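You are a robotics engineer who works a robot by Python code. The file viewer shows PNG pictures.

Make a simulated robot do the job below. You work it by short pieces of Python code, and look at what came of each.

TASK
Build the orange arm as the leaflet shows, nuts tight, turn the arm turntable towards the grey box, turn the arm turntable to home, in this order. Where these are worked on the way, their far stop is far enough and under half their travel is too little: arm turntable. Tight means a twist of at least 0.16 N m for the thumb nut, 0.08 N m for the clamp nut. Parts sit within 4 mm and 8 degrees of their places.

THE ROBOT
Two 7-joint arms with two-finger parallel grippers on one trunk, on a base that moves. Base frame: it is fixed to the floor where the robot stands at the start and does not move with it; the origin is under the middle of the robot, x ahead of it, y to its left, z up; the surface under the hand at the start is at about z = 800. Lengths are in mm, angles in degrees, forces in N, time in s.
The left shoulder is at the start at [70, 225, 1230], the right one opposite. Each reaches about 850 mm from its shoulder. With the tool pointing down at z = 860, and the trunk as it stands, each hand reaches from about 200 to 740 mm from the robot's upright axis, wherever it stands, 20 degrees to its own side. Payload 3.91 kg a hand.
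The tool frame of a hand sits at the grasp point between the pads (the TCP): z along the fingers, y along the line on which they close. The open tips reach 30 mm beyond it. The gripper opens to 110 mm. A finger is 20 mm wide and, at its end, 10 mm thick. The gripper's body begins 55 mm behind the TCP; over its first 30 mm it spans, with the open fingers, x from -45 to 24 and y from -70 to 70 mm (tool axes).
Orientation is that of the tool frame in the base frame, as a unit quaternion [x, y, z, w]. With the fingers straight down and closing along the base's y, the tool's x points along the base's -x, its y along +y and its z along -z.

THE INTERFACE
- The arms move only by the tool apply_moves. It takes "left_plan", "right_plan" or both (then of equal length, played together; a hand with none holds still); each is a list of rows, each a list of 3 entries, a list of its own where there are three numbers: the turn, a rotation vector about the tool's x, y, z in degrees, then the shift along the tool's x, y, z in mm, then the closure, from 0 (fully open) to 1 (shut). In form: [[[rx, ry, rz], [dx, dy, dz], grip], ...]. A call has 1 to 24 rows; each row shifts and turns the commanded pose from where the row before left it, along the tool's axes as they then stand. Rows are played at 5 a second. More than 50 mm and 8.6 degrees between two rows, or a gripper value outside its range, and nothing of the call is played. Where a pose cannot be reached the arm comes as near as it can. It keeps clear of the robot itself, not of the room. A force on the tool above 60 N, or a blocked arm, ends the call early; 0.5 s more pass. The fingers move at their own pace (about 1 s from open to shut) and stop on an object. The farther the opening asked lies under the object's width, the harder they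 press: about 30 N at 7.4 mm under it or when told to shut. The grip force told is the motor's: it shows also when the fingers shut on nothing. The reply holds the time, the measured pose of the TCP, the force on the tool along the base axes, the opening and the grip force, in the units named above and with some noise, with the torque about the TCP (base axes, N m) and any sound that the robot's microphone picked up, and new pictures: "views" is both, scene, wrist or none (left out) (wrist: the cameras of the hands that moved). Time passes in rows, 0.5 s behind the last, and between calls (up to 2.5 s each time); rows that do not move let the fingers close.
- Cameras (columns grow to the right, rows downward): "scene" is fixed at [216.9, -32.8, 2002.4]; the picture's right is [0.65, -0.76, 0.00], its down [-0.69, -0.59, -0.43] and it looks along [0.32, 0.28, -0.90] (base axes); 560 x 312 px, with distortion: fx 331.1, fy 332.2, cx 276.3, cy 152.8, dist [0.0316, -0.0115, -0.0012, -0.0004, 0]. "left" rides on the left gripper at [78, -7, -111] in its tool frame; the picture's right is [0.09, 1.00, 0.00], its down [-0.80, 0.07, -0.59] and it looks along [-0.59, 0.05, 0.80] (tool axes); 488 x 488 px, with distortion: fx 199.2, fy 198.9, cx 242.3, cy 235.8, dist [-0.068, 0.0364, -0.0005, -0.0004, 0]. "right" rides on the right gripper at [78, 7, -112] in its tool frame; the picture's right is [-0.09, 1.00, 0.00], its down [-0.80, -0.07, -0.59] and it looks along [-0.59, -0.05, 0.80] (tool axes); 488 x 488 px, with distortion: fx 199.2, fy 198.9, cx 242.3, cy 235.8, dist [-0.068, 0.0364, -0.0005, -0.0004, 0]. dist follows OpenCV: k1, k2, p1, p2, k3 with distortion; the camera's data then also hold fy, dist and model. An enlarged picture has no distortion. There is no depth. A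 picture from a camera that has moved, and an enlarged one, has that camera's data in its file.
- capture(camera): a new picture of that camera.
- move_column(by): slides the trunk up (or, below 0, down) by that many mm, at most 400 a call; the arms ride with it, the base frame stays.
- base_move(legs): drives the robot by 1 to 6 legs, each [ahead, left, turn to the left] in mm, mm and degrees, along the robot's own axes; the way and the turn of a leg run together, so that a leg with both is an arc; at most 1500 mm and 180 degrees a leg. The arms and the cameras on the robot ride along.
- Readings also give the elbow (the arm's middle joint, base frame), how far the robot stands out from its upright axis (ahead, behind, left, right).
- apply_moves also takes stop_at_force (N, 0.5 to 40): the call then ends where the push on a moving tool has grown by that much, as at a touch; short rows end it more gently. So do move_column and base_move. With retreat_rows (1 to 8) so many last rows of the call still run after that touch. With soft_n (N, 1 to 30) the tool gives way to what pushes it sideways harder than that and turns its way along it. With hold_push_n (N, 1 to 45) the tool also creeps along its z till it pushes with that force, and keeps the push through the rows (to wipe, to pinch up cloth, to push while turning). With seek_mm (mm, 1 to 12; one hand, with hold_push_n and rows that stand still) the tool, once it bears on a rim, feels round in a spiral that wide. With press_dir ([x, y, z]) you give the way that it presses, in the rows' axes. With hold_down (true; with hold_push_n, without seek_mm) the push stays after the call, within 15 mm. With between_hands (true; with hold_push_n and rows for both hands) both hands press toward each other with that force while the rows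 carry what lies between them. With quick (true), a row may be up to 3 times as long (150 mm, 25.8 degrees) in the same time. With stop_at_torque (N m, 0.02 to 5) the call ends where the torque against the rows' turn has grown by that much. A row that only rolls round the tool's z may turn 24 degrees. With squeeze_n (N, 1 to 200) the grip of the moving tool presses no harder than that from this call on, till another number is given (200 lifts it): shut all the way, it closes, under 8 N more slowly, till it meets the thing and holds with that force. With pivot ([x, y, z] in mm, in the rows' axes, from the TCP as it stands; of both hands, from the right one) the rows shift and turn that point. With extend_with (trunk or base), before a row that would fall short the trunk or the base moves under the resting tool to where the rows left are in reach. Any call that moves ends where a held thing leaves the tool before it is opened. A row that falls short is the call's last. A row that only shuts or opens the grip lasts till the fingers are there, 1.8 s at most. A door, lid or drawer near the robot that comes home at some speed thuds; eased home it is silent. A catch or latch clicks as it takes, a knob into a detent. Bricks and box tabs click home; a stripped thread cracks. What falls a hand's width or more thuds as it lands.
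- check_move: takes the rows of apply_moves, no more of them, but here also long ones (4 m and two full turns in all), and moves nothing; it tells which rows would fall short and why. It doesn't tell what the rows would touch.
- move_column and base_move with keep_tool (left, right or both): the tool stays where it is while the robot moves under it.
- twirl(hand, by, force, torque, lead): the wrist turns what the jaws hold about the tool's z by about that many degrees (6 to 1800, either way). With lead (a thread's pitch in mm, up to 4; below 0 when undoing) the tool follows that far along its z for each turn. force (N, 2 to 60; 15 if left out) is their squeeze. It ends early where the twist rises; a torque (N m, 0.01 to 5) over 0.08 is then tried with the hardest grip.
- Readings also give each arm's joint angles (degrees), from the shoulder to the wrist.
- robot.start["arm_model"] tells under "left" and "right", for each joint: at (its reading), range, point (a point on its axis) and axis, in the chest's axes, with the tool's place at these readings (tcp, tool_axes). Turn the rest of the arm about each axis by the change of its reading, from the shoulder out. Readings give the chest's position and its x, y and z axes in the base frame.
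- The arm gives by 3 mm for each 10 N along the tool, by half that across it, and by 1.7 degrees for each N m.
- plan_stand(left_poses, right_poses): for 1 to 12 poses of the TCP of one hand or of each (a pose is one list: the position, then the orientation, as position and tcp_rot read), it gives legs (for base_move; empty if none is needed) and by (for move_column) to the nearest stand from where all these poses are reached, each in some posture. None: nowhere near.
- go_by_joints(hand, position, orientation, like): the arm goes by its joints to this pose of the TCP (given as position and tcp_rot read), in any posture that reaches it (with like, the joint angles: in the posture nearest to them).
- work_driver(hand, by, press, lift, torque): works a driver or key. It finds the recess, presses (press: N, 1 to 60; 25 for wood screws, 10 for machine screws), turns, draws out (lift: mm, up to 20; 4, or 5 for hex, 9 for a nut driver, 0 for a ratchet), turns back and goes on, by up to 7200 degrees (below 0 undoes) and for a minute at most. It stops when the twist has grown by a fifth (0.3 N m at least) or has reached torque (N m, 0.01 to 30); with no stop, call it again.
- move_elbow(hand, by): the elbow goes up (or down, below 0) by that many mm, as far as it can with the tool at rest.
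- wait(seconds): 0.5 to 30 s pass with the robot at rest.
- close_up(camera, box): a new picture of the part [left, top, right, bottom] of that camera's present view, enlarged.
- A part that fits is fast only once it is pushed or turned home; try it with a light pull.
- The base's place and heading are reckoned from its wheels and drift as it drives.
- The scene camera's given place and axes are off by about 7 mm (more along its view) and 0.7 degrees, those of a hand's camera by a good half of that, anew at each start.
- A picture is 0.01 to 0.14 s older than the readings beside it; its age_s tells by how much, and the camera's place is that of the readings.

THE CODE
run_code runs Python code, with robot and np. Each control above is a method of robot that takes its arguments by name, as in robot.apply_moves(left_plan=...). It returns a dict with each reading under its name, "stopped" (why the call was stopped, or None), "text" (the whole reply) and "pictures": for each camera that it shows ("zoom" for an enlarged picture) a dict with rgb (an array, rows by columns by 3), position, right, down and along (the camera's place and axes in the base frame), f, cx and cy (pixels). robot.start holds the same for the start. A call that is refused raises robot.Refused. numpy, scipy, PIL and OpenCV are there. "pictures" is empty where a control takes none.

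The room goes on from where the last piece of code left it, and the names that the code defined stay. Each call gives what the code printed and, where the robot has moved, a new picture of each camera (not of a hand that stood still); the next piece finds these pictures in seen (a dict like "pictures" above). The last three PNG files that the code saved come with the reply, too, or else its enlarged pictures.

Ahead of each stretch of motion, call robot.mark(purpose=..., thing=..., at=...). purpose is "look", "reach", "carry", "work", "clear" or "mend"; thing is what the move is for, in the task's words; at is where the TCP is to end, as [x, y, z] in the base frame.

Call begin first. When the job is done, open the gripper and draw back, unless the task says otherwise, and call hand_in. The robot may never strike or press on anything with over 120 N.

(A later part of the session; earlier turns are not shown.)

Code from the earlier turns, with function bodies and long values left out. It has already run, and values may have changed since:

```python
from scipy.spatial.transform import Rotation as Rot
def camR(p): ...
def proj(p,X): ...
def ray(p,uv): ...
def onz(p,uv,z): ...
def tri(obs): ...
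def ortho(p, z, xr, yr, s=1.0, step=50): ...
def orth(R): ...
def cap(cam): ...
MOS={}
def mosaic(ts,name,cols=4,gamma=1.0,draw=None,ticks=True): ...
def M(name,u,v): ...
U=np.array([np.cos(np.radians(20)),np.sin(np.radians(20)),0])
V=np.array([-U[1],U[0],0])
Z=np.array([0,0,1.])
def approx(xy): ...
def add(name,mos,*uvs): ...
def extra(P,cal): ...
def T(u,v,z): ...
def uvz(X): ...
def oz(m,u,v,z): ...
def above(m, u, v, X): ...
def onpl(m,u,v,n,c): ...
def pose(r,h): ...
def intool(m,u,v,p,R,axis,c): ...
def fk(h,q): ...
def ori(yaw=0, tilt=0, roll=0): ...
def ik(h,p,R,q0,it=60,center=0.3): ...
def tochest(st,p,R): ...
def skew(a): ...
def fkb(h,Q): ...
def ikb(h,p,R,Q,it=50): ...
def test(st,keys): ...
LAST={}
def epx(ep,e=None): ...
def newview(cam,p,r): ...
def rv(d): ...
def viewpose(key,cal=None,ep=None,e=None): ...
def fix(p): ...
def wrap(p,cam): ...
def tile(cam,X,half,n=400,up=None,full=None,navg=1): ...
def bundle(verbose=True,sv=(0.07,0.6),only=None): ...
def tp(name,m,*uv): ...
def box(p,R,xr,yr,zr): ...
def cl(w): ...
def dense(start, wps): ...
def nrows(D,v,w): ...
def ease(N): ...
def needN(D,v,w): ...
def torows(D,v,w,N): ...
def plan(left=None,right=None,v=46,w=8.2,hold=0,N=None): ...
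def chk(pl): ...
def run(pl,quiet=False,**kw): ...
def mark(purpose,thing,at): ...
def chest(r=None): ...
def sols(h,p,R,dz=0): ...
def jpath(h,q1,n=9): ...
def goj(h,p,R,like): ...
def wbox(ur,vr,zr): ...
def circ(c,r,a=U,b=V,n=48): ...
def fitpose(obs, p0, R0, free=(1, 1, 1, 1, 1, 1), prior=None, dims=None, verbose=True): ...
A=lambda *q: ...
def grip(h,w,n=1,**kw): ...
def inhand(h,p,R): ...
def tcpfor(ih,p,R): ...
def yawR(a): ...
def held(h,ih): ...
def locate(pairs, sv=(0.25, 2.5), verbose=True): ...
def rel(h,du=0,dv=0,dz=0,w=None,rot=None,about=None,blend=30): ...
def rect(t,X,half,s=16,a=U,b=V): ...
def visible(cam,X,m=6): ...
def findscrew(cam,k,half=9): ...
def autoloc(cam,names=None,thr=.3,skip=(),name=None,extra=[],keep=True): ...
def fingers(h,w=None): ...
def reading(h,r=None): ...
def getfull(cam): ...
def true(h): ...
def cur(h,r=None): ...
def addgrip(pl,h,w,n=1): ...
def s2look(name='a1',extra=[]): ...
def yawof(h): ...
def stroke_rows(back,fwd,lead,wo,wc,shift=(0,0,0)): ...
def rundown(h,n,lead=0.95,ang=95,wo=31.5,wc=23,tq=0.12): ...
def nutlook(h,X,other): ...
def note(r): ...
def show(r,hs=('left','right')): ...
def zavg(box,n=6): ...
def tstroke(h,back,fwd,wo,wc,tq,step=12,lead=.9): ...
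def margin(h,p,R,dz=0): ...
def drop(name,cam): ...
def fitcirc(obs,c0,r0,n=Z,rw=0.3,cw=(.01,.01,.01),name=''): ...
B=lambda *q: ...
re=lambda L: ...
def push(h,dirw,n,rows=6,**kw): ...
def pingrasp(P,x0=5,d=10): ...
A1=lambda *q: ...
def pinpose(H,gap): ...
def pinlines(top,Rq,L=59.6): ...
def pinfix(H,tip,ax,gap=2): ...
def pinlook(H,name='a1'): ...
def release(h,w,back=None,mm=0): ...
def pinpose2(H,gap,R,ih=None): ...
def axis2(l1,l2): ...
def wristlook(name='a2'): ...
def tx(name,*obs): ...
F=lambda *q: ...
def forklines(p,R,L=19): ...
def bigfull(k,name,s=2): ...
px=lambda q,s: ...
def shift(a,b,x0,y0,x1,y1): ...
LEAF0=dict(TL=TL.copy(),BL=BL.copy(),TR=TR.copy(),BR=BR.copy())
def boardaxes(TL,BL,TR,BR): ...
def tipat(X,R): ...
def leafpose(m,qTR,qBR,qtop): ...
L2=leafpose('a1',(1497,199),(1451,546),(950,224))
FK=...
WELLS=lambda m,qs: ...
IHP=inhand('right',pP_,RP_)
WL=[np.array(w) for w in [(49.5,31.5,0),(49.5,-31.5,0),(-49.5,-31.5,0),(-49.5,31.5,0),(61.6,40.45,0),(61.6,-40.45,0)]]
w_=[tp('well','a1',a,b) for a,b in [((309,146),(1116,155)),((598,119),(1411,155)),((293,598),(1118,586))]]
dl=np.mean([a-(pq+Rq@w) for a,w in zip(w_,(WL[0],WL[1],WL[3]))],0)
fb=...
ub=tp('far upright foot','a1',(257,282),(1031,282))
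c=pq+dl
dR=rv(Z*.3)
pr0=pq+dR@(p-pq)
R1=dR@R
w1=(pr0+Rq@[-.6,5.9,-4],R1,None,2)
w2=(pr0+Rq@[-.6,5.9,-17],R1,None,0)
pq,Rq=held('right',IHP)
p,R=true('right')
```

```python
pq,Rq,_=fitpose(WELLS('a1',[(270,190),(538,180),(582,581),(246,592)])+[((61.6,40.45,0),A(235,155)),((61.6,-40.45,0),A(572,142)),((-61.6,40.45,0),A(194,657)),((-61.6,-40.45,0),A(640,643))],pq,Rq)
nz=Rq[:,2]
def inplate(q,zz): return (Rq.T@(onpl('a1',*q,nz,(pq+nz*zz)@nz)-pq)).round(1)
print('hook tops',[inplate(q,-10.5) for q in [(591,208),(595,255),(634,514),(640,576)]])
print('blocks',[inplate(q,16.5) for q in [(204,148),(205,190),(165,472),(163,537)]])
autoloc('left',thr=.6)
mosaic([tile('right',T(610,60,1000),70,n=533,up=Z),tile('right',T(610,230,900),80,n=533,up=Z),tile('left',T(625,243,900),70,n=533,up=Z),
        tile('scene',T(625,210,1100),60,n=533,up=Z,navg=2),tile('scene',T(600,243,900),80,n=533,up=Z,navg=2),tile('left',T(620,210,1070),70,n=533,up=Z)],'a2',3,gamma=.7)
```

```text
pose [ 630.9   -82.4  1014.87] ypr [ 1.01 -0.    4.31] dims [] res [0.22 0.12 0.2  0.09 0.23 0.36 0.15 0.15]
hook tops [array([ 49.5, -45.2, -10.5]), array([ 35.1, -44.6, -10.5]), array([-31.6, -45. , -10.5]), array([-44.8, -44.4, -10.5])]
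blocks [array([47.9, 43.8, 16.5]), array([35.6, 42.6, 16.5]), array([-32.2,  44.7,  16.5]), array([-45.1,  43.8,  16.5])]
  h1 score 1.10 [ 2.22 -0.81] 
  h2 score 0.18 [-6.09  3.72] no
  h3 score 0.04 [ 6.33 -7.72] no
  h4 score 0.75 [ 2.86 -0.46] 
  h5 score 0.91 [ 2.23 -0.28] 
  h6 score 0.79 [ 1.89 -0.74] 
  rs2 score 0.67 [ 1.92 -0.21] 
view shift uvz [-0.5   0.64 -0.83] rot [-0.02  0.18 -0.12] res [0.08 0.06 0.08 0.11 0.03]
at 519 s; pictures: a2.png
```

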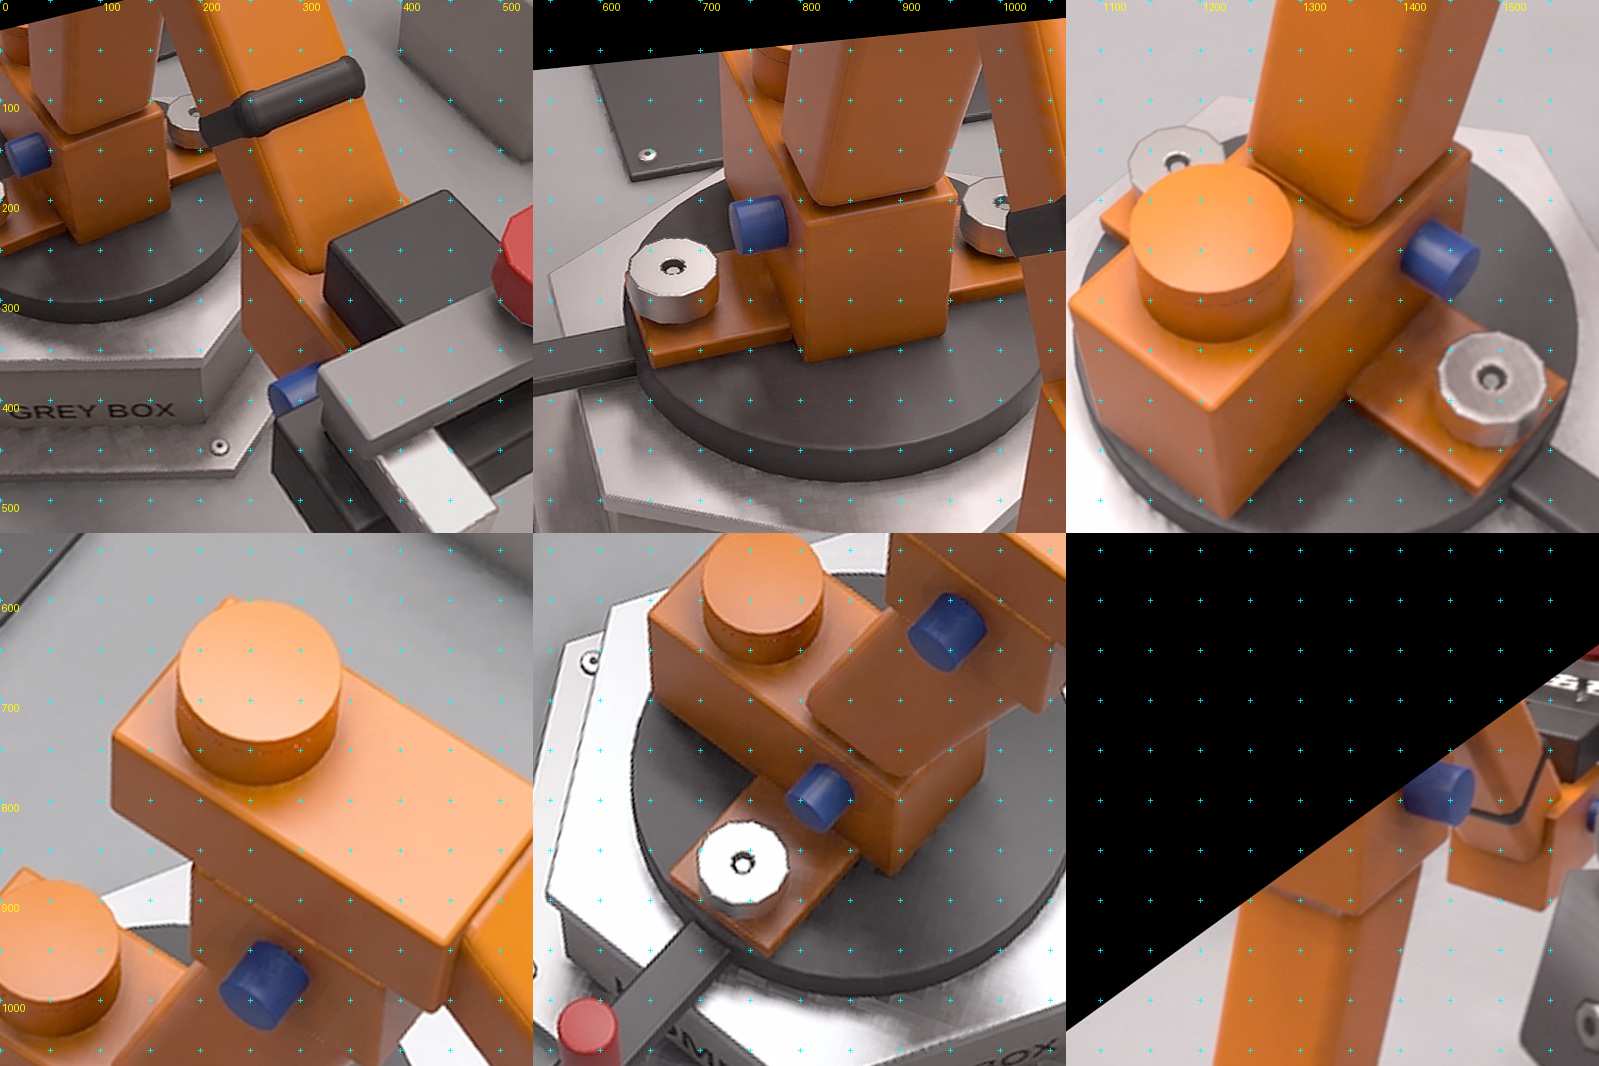

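```python
HP=T(503.5,242.6,901.6); AXp=T(627.45,243,900)
def arcpose(p,R,a): d=rv(Z*a); return AXp+d@(p-AXp),d@R
def towerpts(a):
    P=[T(u,v,z) for u in (608,654) for v,z in [(241,1123),(200,1123),(155,1123),(100,1070),(45,1010),(5,1025),(195,1060)]]+[T(631,218,1146),T(613,218,1146),T(594,195,1072),T(580,-20,1046),T(632,-14,1062)]
    return np.array([AXp+rv(Z*a)@(q-AXp) for q in P])
def segd(P,a,b):
    t=np.clip((P-a)@(b-a)/((b-a)@(b-a)),0,1); return np.linalg.norm(P-(a+t[:,None]*(b-a)),axis=1).min()
pl_,Rl_=true('left'); q0=np.array(LAST['r']['left_joint angles'])
for yaw,tl in ((205,-20),(205,-12),(225,-10),(235,-5)):
    Rg=ori(yaw,tl); G=tipat(HP-Z*21,Rg); out=[]
    q=q0
    for a in (0,30,60,92):
        Q,m,pts=sols('left',*arcpose(G,Rg,a))
        if not len(Q): out.append('none'); continue
        i=np.argmin(np.abs(Q-q)[:,:4].sum(1)); q=Q[i]; P=towerpts(a)
        out.append('%d: m%d c%d/%d'%(a,m[i],segd(P,pts[i][3],pts[i][4]),segd(P,pts[i][4],pts[i][6])))
    print(yaw,tl,out,end=' ')
    r=chk(plan(left=[(G+Z*40,Rg,32,10),(G,Rg,32,0)]+[(*arcpose(G,Rg,a),None,0) for a in range(8,97,8)],N=24))
```

```text
205 -20 ['0: m17 c154/140', '30: m11 c158/147', '60: m7 c174/148', '92: m6 c123/139'] 24 rows: left hand would fall short: row 20, 21, 22, 23, 24 (row 20: the arm would meet the robot's body; short by 12.0 mm and 5.0 degrees; no clear posture reaches the last pose from here; it does with the base 100.0 mm ahead and 0.0 to the left; it does with the tool turned by [1.0, -15.0, -4.0] degrees about the base axes; with extend_with the robot looks for a place from which the rows are in reach)
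205 -12 ['0: m15 c134/123', '30: m20 c143/127', '60: m15 c151/129', '92: m0 c153/129'] 24 rows: left hand would fall short: row 23 (row 23: the arm would meet the robot's body; short by 9.0 mm and 4.0 degrees; another posture of the arm reaches the last pose; with extend_with the robot looks for a place from which the rows are in reach)
225 -10 ['0: m18 c122/110', '30: m15 c138/115', '60: m14 c143/117', '92: m0 c138/117'] 24 rows: every row is in reach
235 -5 ['0: m16 c110/101', '30: m19 c120/104', '60: m18 c125/107', '92: m12 c123/107'] 24 rows: every row is in reach
at 519 s; pictures: scene
```

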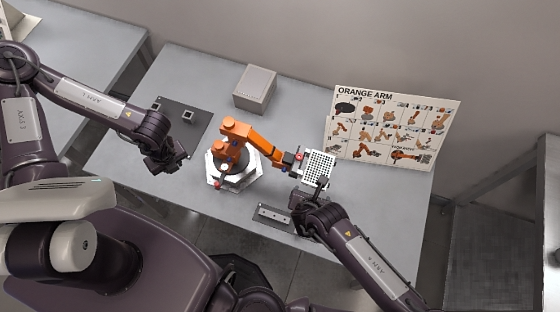

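```python
Rha=ori(228,-8); Gha=tipat(HP-Z*21,Rha)
pr_,Rr_=true('right')
Lw=[(Gha+Z*75+V*12,Rha,34,30),(Gha+Z*30,Rha,34,0)]
Rw=[(T(540,-190,1090),Rr_,50,50),(T(600,-300,1080),ori(180,-38),0,0)]
pl=plan(left=Lw,right=Rw,v=30); r=chk(pl)
if 'would fall short' not in r['text']:
    mark('reach','arm turntable',Gha)
    r=run(pl)
    autoloc('left',thr=.6)
    mosaic([tile('left',HP,35,n=600,up=-Rha[:,0]),tile('scene',HP+U*30,100,n=600,up=U)],'a1',2,gamma=.8,draw=[circ(HP,8)]+fingers('left'))
```

```text
10 rows: every row is in reach
t 522.2 left uvz [501.26 241.87 940.7 ] z [ 0.09  0.1  -0.99] x [0.66 0.73 0.14] w 33.9 gf 0.1 F [0.1  0.28 0.1 ] M [0.01 0.01 0.03] q [  91   21 -128  108  -60  -16   48]
t 522.2 right uvz [ 601.18 -299.97 1081.67] z [ 0.61  0.   -0.79] x [ 0.79 -0.    0.61] w 0.0 gf 23.8 F [-0.57 -1.28  0.5 ] M [-0.01 -0.01  0.  ] q [  84   87 -101  107  -36  -13  -82]
  h1 score 0.94 [0.15 0.76] 
  h2 score 0.19 [6.03 6.09] no
  h3 score 0.00 [-7.18  5.52] no
  h6 score 0.92 [0.11 0.73] 
view shift uvz [-0.1  -0.61  0.03] rot [-0.03  0.   -0.01] res [0.   0.01]
at 522 s; pictures: scene, right, left, a1.png
```

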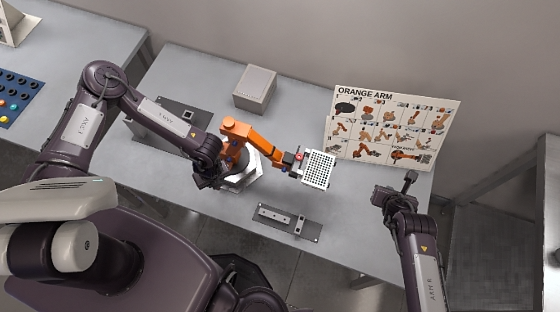

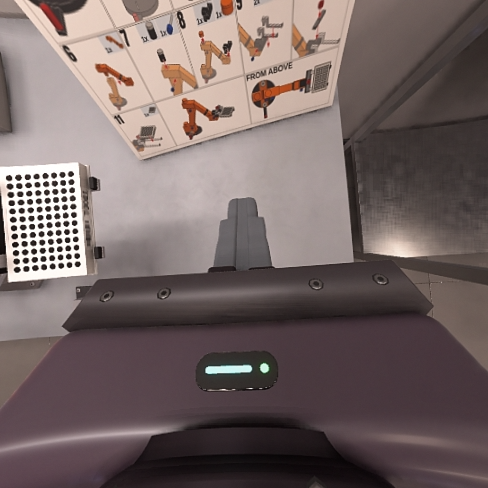

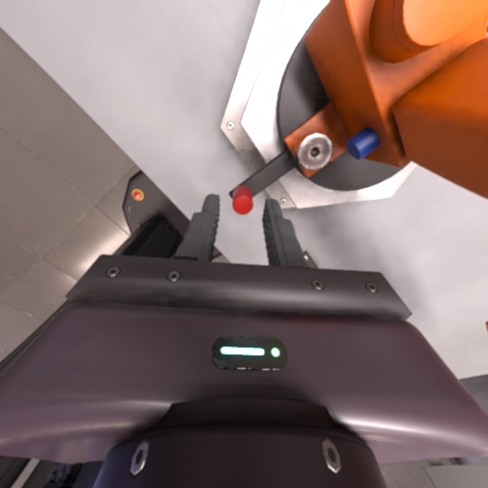

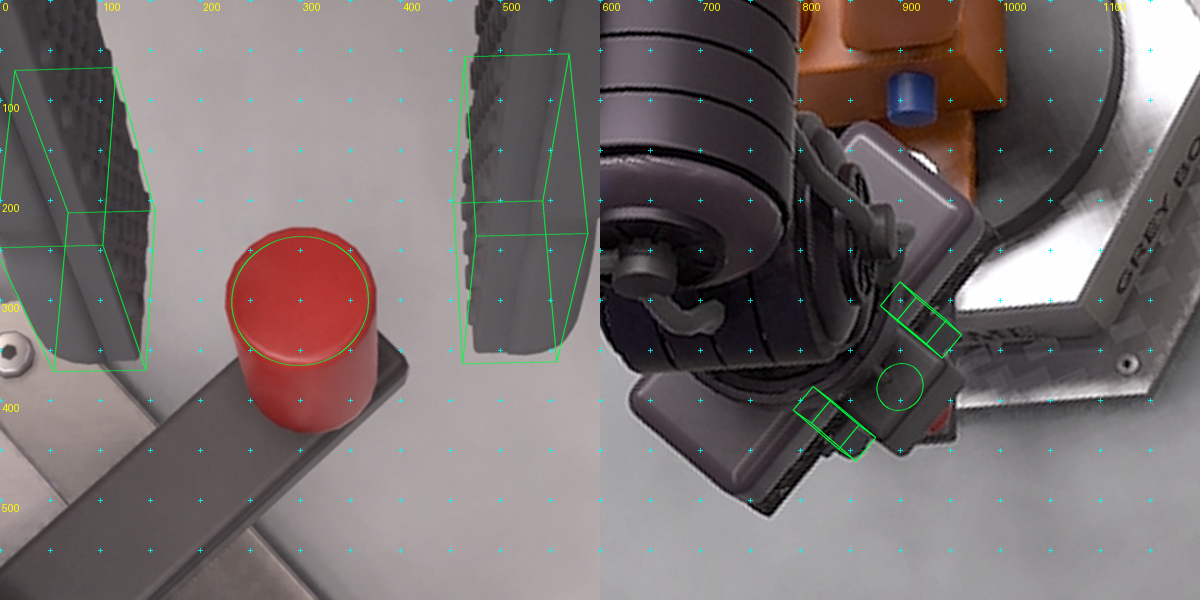

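```python
r=run(addgrip(plan(left=[(Gha,Rha,26,0)],v=10),'left',13))
autoloc('left',['h1','h6'],thr=.6)
def turnplan(da,degrow=1.5):
    p,R=true('left'); n=max(2,int(abs(da)/2))
    return plan(left=[(*arcpose(p,R,da*(i+1)/n),None,0) for i in range(n)],w=degrow)
TURN0=reading('left')
def angnow():
    p,R=reading('left'); return np.degrees(Rot.from_matrix(R@TURN0[1].T).as_rotvec()[2])
mark('work','arm turntable',arcpose(Gha,Rha,90)[0])
r=run(turnplan(28),stop_at_force=14); print('angle',angnow())
mosaic([tile('right',T(800,-40,1000),150,n=700,up=U),tile('scene',T(760,50,1000),230,n=700,up=U)],'a1',2,gamma=.9)
```

```text
t 524.2 left uvz [499.43 239.76 911.2 ] z [ 0.09  0.1  -0.99] x [0.67 0.73 0.14] w 17.5 gf 18.1 F [-2.07  0.75  2.1 ] M [0.1  0.02 0.06] q [  86   20 -128  103  -58  -18   44]
  h1 score 0.97 [-1.38  0.56] 
  h6 score 0.90 [-1.35  0.92] 
view shift uvz [ 1.16 -0.8  -0.69] rot [-0.02 -0.05  0.01] res [0.01 0.01]
t 528.8 left uvz [516.57 180.39 910.81] z [ 0.03  0.14 -0.99] x [0.24 0.96 0.14] w 17.8 gf 17.3 F [-2.1   1.83 -0.6 ] M [ 0.2   0.   -0.03] q [  79   12 -118   89  -67  -13   70]
angle 28.071729721275727
at 529 s; pictures: scene, left, a1.png
```

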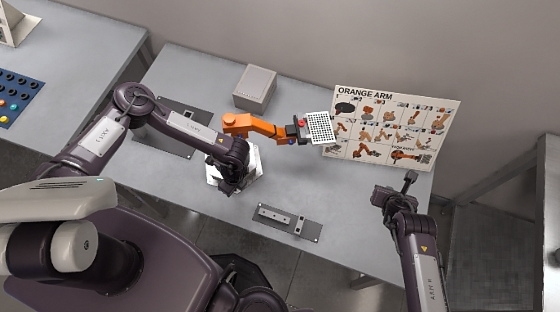

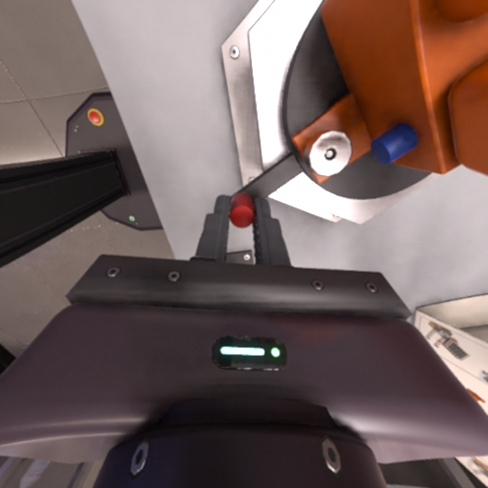

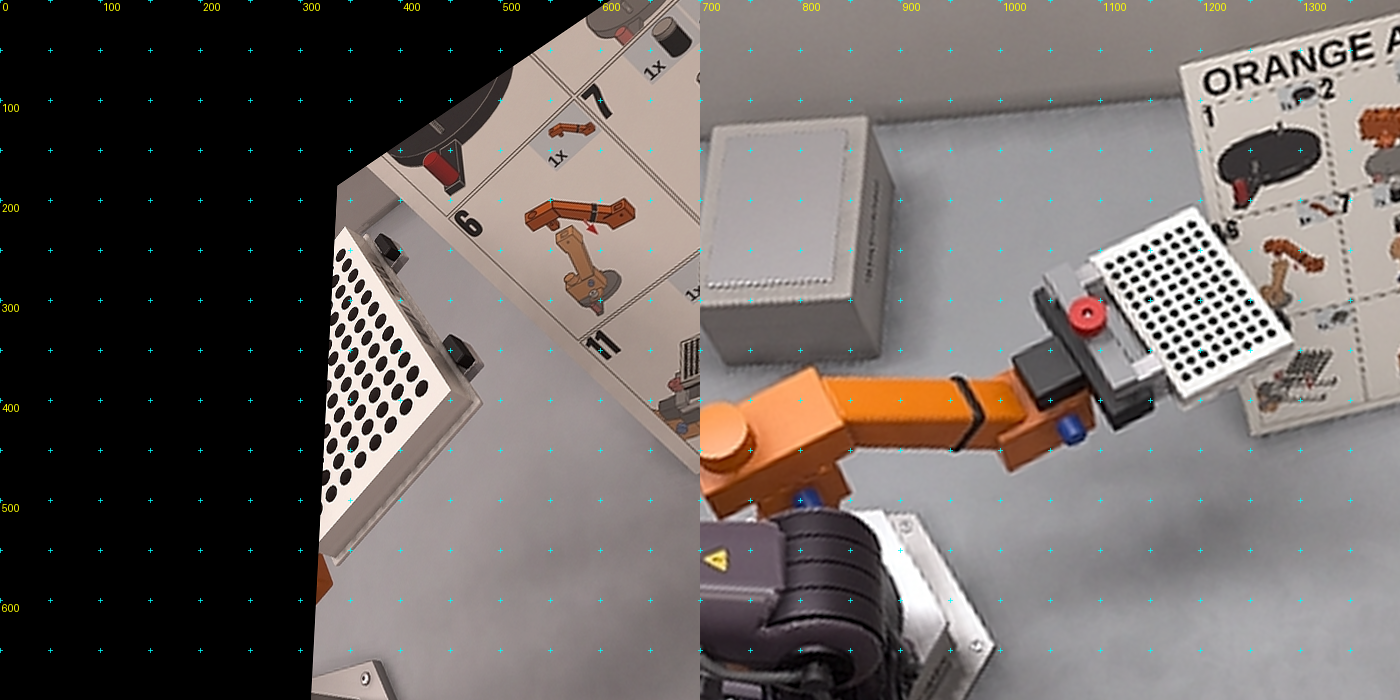

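```python
hk=tp('far hook','a1',(388,243),(1220,232)); ed=tp('board rule end','a1',(447,215),(1221,216))
rad=lambda X:np.hypot((X-AXp)@U,(X-AXp)@V)
TLn=oz('a1',1180,66,1061); BLn=oz('a1',1250,436,802.5); ez=BLn+(TLn-BLn)*(985-802.5)/258.5
print('hook radius',rad(hk),'edge radius at z985',rad(ez))
if rad(ez)-rad(hk)>12:
    autoloc('left',['h1','h6'],thr=.6)
    r=run(turnplan(68,1.3),stop_at_force=7); print('angle',angnow())
    mosaic([tile('left',true('left')[0]-Z*40,110,n=700),tile('scene',T(790,180,1000),230,n=700,up=U)],'a2',2,gamma=.9)
```

```text
far hook               [841.67 -65.76 998.99] [0.39, 0.39]
board rule end         [878.17 -65.34 960.95] [0.63, 0.63]
hook radius 375.7987448912438 edge radius at z985 397.4875355796625
  h1 score 0.30 [-2.27  3.41] no
  h6 score 0.82 [-0.64 -0.03] 
  || heard: click
  || stopped in row 11 (left hand): the force on the tool changed by as much as was asked; the commanded pose now lies on the row's line, as far along as the tool got
t 535.5 left uvz [567.91 131.52 910.21] z [-0.05  0.14 -0.99] x [-0.32  0.93  0.15] w 17.6 gf 18.4 F [-4.61  1.36  2.8 ] M [ 0.01 -0.09  0.  ] q [  75    1 -111   65  -73   -5   91]
angle 61.331015609132294
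at 536 s; pictures: scene, left, a2.png
```

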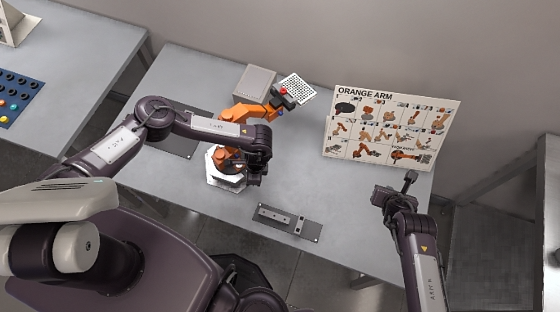

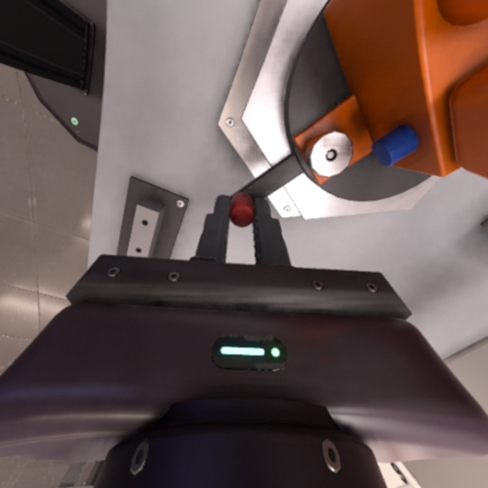

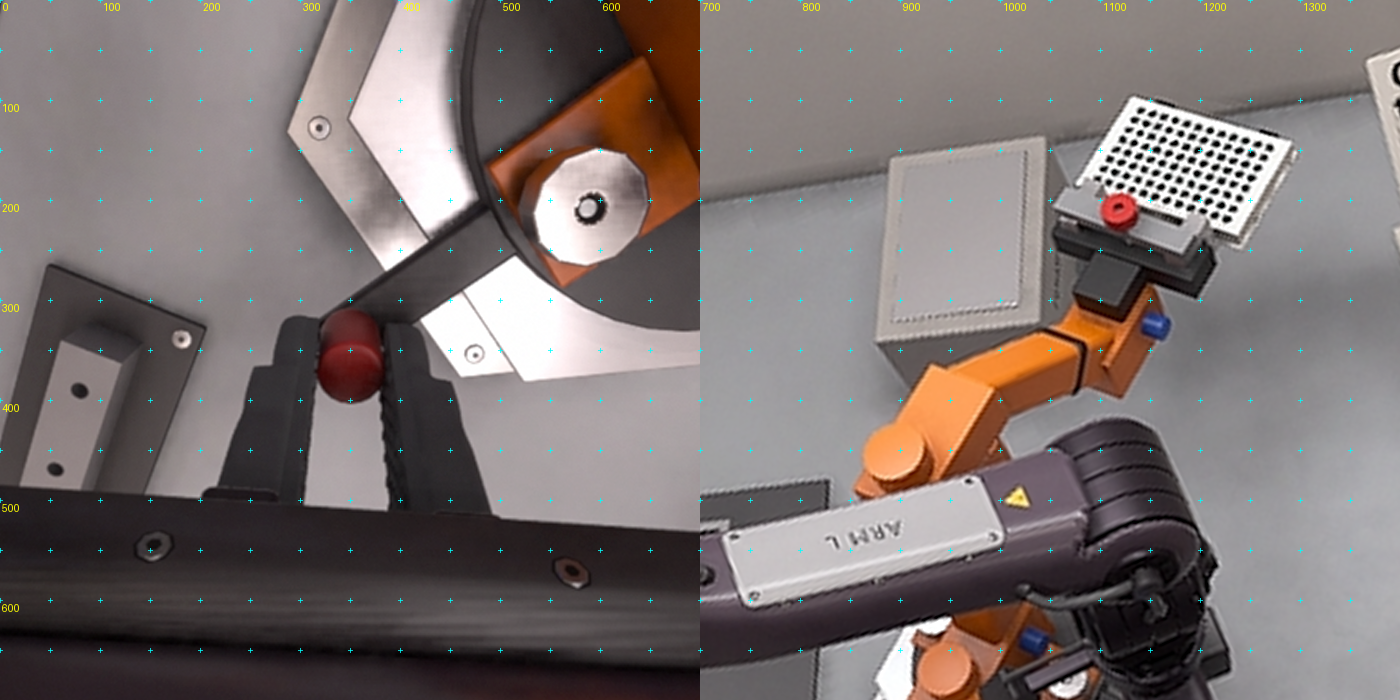

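```python
autoloc('left',['h1','h2','h6','rs1'],thr=.6)
r=run(turnplan(7,.5),stop_at_force=9); print('angle',angnow())
mosaic([tile('scene',T(790,180,1000),230,n=700,up=U)],'a1',1,gamma=.9)
try:
    a_=MOS['a2'][0][1]; b_=MOS['a1'][0][0]; print('plate shift px',shift(a_,b_,380,80,600,260))
except Exception as e: print(e)
```

```text
h1 score 1.06 [0.47 0.96] 
  h2 score 1.00 [0.26 0.8 ] 
  rs1 score 0.77 [0.23 1.2 ] 
view shift uvz [-0.29 -0.78  0.22] rot [-0.04  0.04  0.13] res [0.03 0.02 0.05]
  || stopped in row 6 (left hand): the force on the tool changed by as much as was asked; the commanded pose now lies on the row's line, as far along as the tool got
t 537.3 left uvz [568.06 131.36 910.11] z [-0.06  0.14 -0.99] x [-0.35  0.92  0.15] w 17.4 gf 18.5 F [-2.59  0.2   1.1 ] M [ 0.13 -0.04 -0.08] q [  75    1 -110   65  -73   -5   92]
angle 63.13017818887871
plate shift px [0.05 0.01]
at 537 s; pictures: scene, a1.png
```

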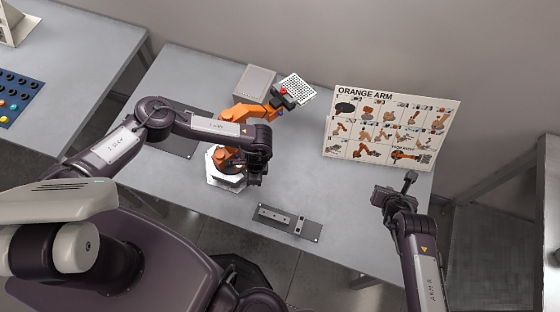

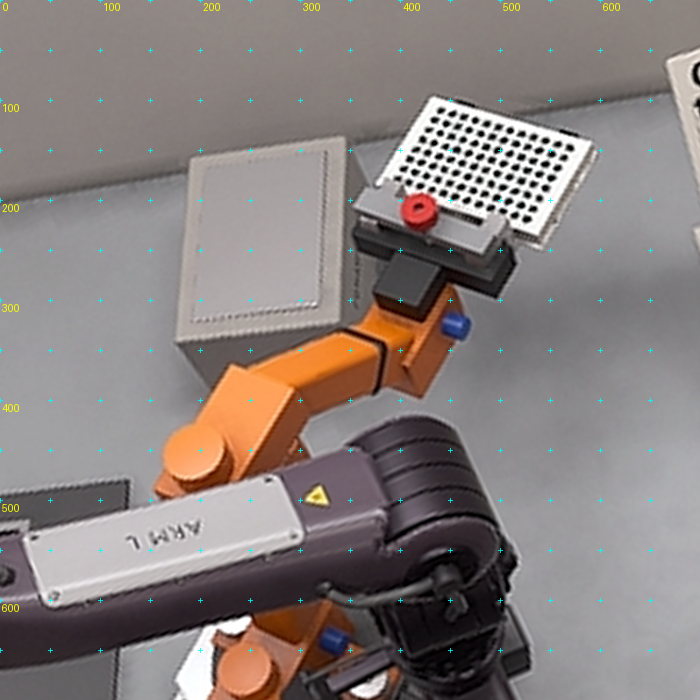

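```python
autoloc('left',['h1','h2','rs1'],thr=.6)
mark('work','arm turntable',Gha)
r=run(turnplan(-62,1.5),stop_at_force=12); print('angle',angnow())
autoloc('left',['h1','h6'],thr=.6)
mosaic([tile('left',HP-Z*20+U*30,70,n=700,up=U),tile('scene',T(632,-80,1010),85,n=700,up=U,navg=3)],'a1',2,gamma=.9,draw=[circ(HP,8.8)])
```

```text
h1 score 1.06 [0.27 0.86] 
  h2 score 1.00 [0.07 0.85] 
  rs1 score 0.77 [0.14 1.07] 
view shift uvz [-0.18 -0.74  0.27] rot [-0.03  0.01  0.06] res [0.03 0.01 0.03]
  || heard: click
t 546.5 left uvz [499.43 239.76 909.6 ] z [ 0.1   0.1  -0.99] x [0.64 0.75 0.14] w 17.6 gf 18.3 F [ 3.25 -4.8   4.5 ] M [0.05 0.14 0.05] q [  84   22 -126  103  -59  -20   45]
angle 1.6880024243868104
  h1 score 0.97 [-0.62  1.25] 
  h6 score 0.91 [-0.39  0.88] 
view shift uvz [ 0.38 -0.75  0.65] rot [-0.04 -0.01  0.09] res [0.03 0.03]
at 547 s; pictures: scene, left, a1.png
```

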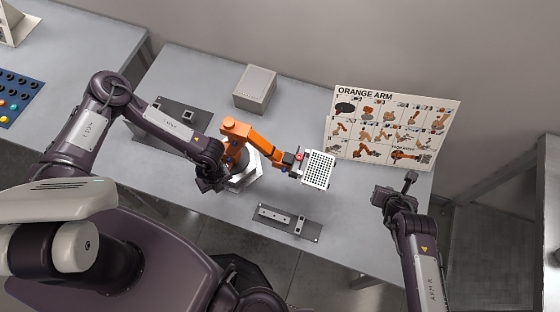

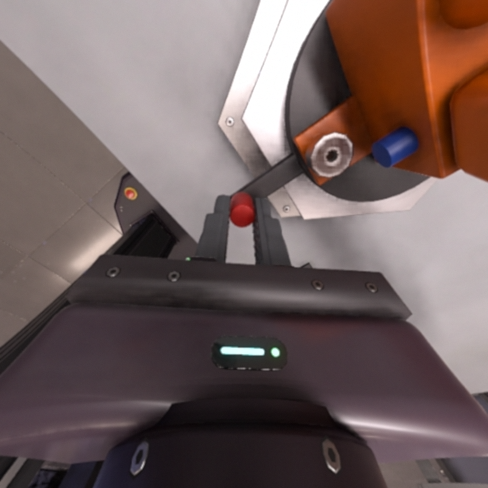

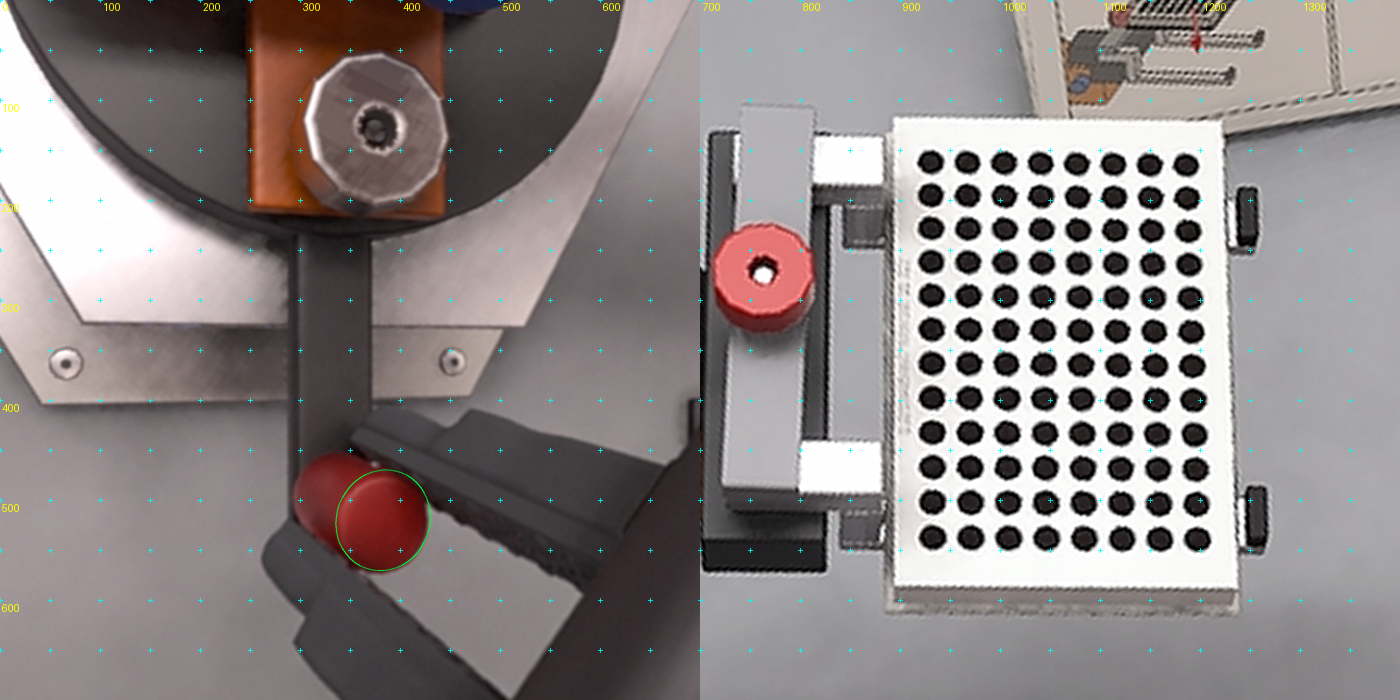

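```python
mark('clear','arm turntable',T(390,610,1080))
r=release('left',34,-V,.8)
p,R=true('left')
Lw=[(p+Z*45,R,34,20),(T(440,400,1050),ori(228,-8),45,100),(T(385,610,1085),ori(228,-8),60,0)]
pl=plan(left=Lw,v=40); r=chk(pl)
if 'would fall short' not in r['text']:
    r=run(pl)
mosaic([tile('scene',T(560,243,880),90,n=533,up=U,navg=2),tile('scene',T(632,-70,1010),95,n=533,up=U,navg=2),tile('scene',T(900,-260,930),290,n=533,up=U,navg=2)],'a1',3,gamma=.9,draw=[circ(HP,8.8)]+list(L2))
eb2,eu2,nb2=boardaxes(*L2); E2=L2[3]+(L2[2]-L2[3])*(972-802.5)/258.5; print(uvz(E2))
E20=T(933.5,-296,972)
Rpb=ori(186,-48)
cp,cR=chest()
for a_,b_ in ((110,-180),(120,-220),(140,-230),(150,-260)):
    sh=T(a_,b_,0); print(a_,b_,[margin('right',tipat(X,Rpb)-sh,Rpb) for X in (E2+eb2*26+nb2*25,E2+eb2*26-nb2*14,E20+eb2*16-nb2*14)])
print(LAST['r']['text'][LAST['r']['text'].find('robot x'):][:200])
```

```text
t 547.6 left uvz [497.97 241.88 908.9 ] z [ 0.1   0.11 -0.99] x [0.64 0.75 0.14] w 33.7 gf 0.1 F [-0.2  -0.25  0.5 ] M [0.02 0.02 0.  ] q [  84   22 -126  103  -59  -20   45]
13 rows: every row is in reach
t 551.2 left uvz [ 385.18  609.26 1083.46] z [ 0.09  0.1  -0.99] x [0.66 0.74 0.13] w 59.4 gf 0.0 F [ 0.37 -0.45  0.3 ] M [-0.02  0.01  0.03] q [ 76 122 -89 133 -73  -9 -26]
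[ 959.32 -470.33  972.  ]
110 -180 [' 43 [ 71  45 -99  45 -16  10 -91]', ' 20 [  72   28 -126   22   -1   22  -67]', ' 60 [ 61  37 -83  62 -20 -17 -95]']
120 -220 [' 54 [ 68  48 -92  56 -19   1 -93]', ' 38 [  70   37 -101   40  -14    8  -88]', ' 59 [ 62  36 -85  67 -19 -23 -92]']
140 -230 [' 62 [ 63  52 -85  64 -20  -4 -97]', ' 49 [ 69  43 -98  51 -15   2 -90]', ' 61 [ 57  38 -79  73 -19 -27 -95]']
150 -260 [' 63 [ 60  53 -80  70 -21 -10 -97]', ' 56 [ 65  45 -90  58 -17  -5 -94]', ' 60 [ 60  37 -85  76 -18 -30 -90]']
robot x, y, heading: [55.0, 189.8, 14.8]
stands out: [552.0, 265.0, 551.0, 586.0]
chest position: [56.0, 192.1, 1377.7]
chest axes: [[0.9672, 0.2539, -0.002], [-0.2539, 0.9672, 0.0], [0.0019, 0.0005,
at 551 s; pictures: scene, left, a1.png
```

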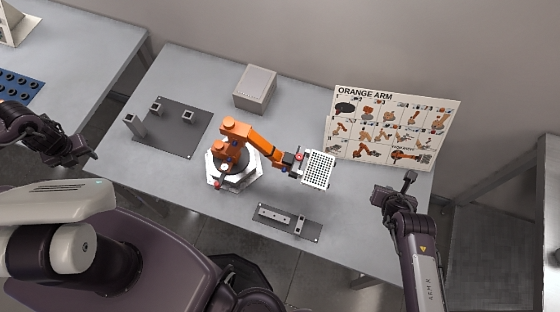

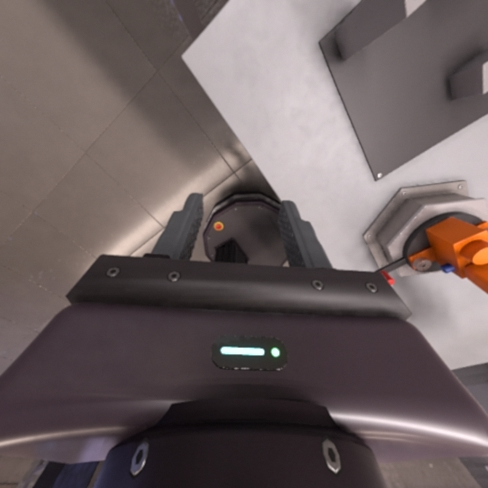

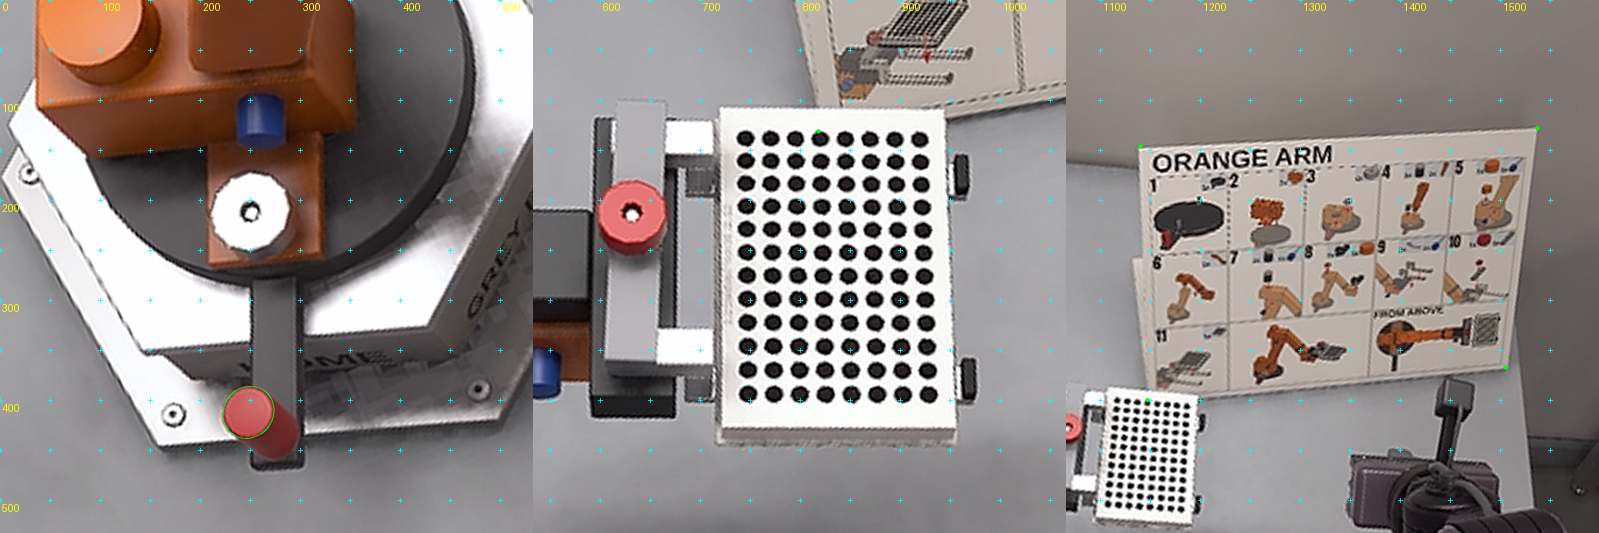

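```python
hd=np.radians(14.8); d=T(120,-220,0)
leg=[float(d[0]*np.cos(hd)+d[1]*np.sin(hd)),float(-d[0]*np.sin(hd)+d[1]*np.cos(hd)),0.]; print(leg)
mark('reach','leaflet',tipat(E2+eb2*26-nb2*14,Rpb))
r=note(robot.base_move(legs=[leg])); show(r)
print(r['text'][r['text'].find('robot x'):][:100])
mosaic([tile('right',E2,150,n=700,up=Z),tile('scene',T(800,-400,1000),250,n=700,up=U)],'a1',2,gamma=.9,draw=[np.array([L2[3],L2[2],L2[0]]),E2]+fingers('right',0.1))
```

```text
[139.44529547742806, -208.21865807177986, 0.0]
t 553.6 left uvz [ 505.19  387.96 1083.08] z [ 0.09  0.1  -0.99] x [0.66 0.74 0.14] w 59.4 gf 0.0 F [0.42 0.27 0.7 ] M [0.02 0.02 0.02] q [ 76 122 -89 133 -73  -9 -26]
t 553.6 right uvz [ 719.41 -521.47 1078.28] z [ 0.61  0.   -0.79] x [ 0.79 -0.    0.61] w 0.0 gf 23.5 F [ 0.85 -0.31  1.  ] M [ 0.01 -0.   -0.03] q [  84   87 -100  107  -37  -13  -82]
robot x, y, heading: [237.0, 23.3, 14.7]
stands out: [553.0, 265.0, 550.0, 587.0]
chest position: [2
at 554 s; pictures: scene, right, left, a1.png
```

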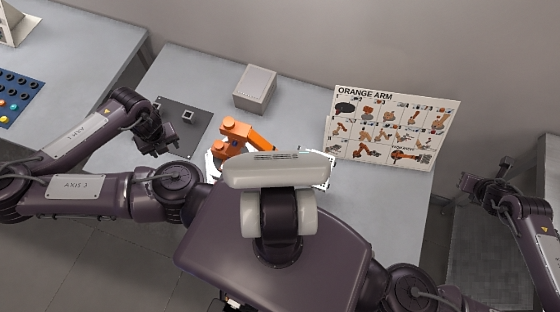

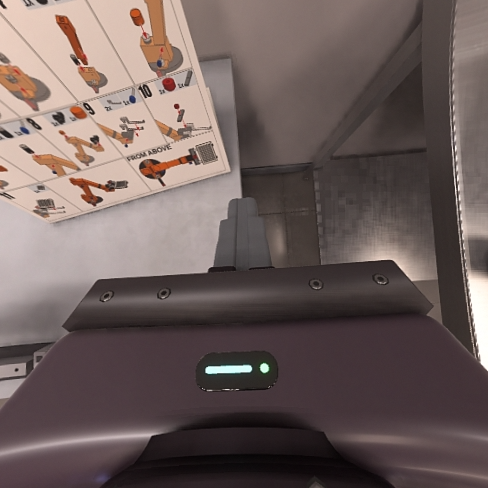

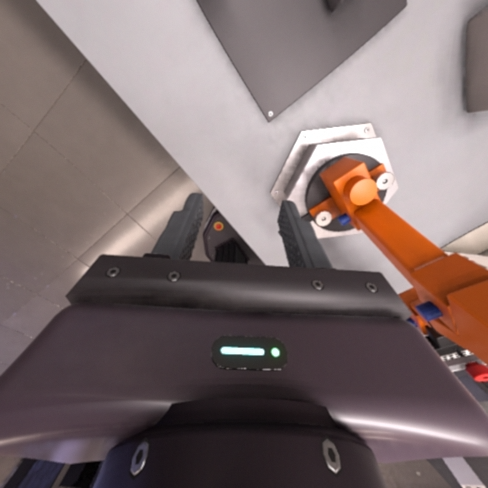

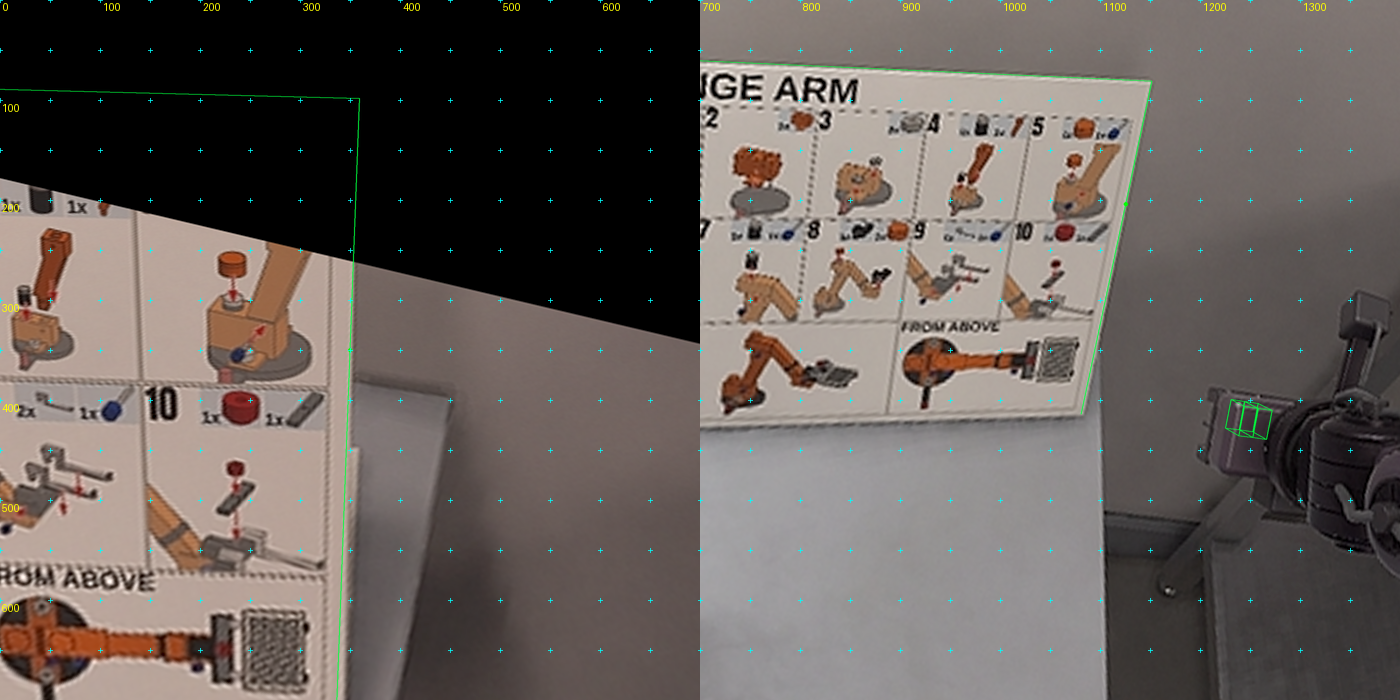

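```python
b0=tipat(E2+eb2*27+nb2*20,Rpb); b1=tipat(E2+eb2*27-nb2*14,Rpb); b2=tipat(E20+eb2*15-nb2*14,Rpb)
r0=chk(plan(right=[(b0+nb2*30,Rpb,0,20),(b0,Rpb,0,0),(b1,Rpb,0,0),(b2,Rpb,0,0)],v=40))
if 'would fall short' not in r0['text']:
    r=run(plan(right=[(b0+nb2*30,Rpb,0,20),(b0,Rpb,0,0)],v=30))
    mosaic([tile('right',E2+eu2*30,110,n=700,up=Z),tile('scene',E2+eu2*30,110,n=700,up=Z,navg=2)],'a1',2,gamma=.9,draw=[np.array([L2[3],L2[2],L2[0]]),E2])
```

```text
13 rows: every row is in reach
t 556.5 right uvz [ 926.43 -501.49 1002.75] z [ 0.74  0.08 -0.67] x [0.67 0.07 0.74] w 0.0 gf 24.0 F [-0.5   0.39 -0.3 ] M [0.01 0.02 0.04] q [  73   47 -102   56  -15    3  -88]
at 557 s; pictures: scene, right, a1.png
```

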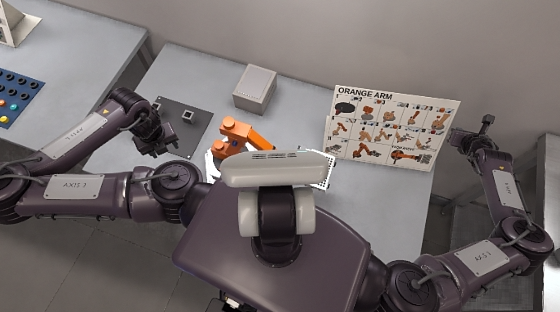

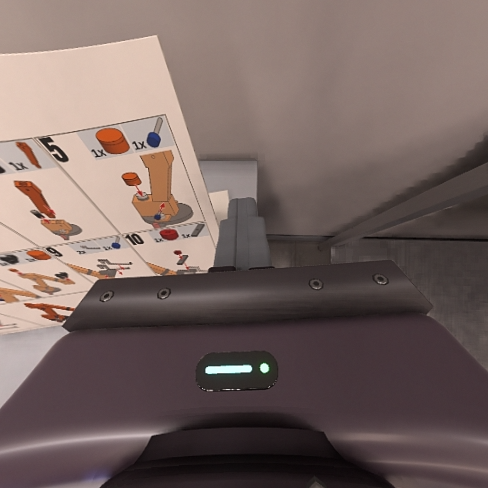

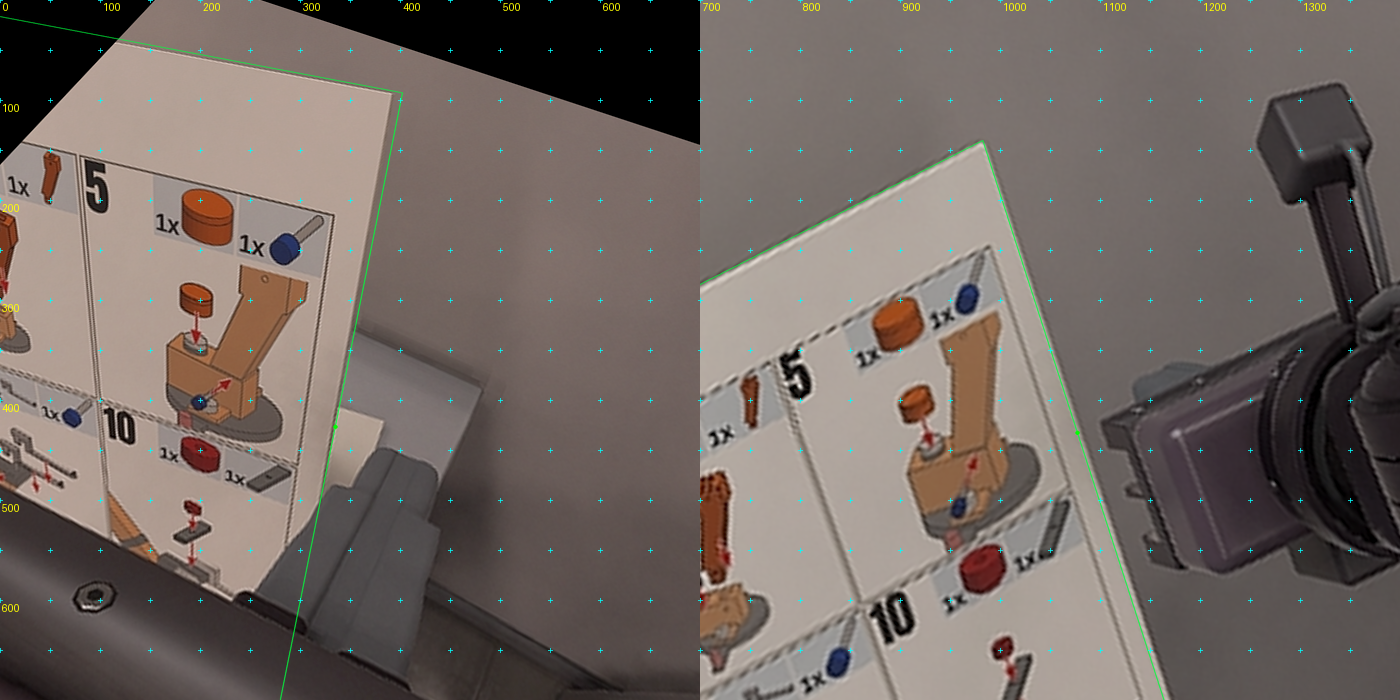

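```python
mark('work','leaflet',b2)
r=run(plan(right=[(b1,Rpb,0,6),(b2,Rpb,0,0)],v=8),stop_at_force=9)
L00=[T(894.5,130.8,1061),T(750,96.7,802.5),T(836,-317.4,802.5),T(984,-285,1061),T(894.5,130.8,1061)]
mosaic([tile('scene',T(870,-100,930),290,n=900,up=U,navg=2)],'a1',1,gamma=.9,draw=[np.array([LEAF0[k] for k in ('TL','BL','BR','TR','TL')])])
```

```text
t 566.4 right uvz [ 924.14 -311.39  986.42] z [ 0.74  0.08 -0.67] x [0.67 0.07 0.74] w 0.0 gf 23.1 F [ 0.06 -1.3   0.4 ] M [-0.02 -0.    0.01] q [  71   36 -101   70  -16  -21  -80]
at 566 s; pictures: scene, right, a1.png
```

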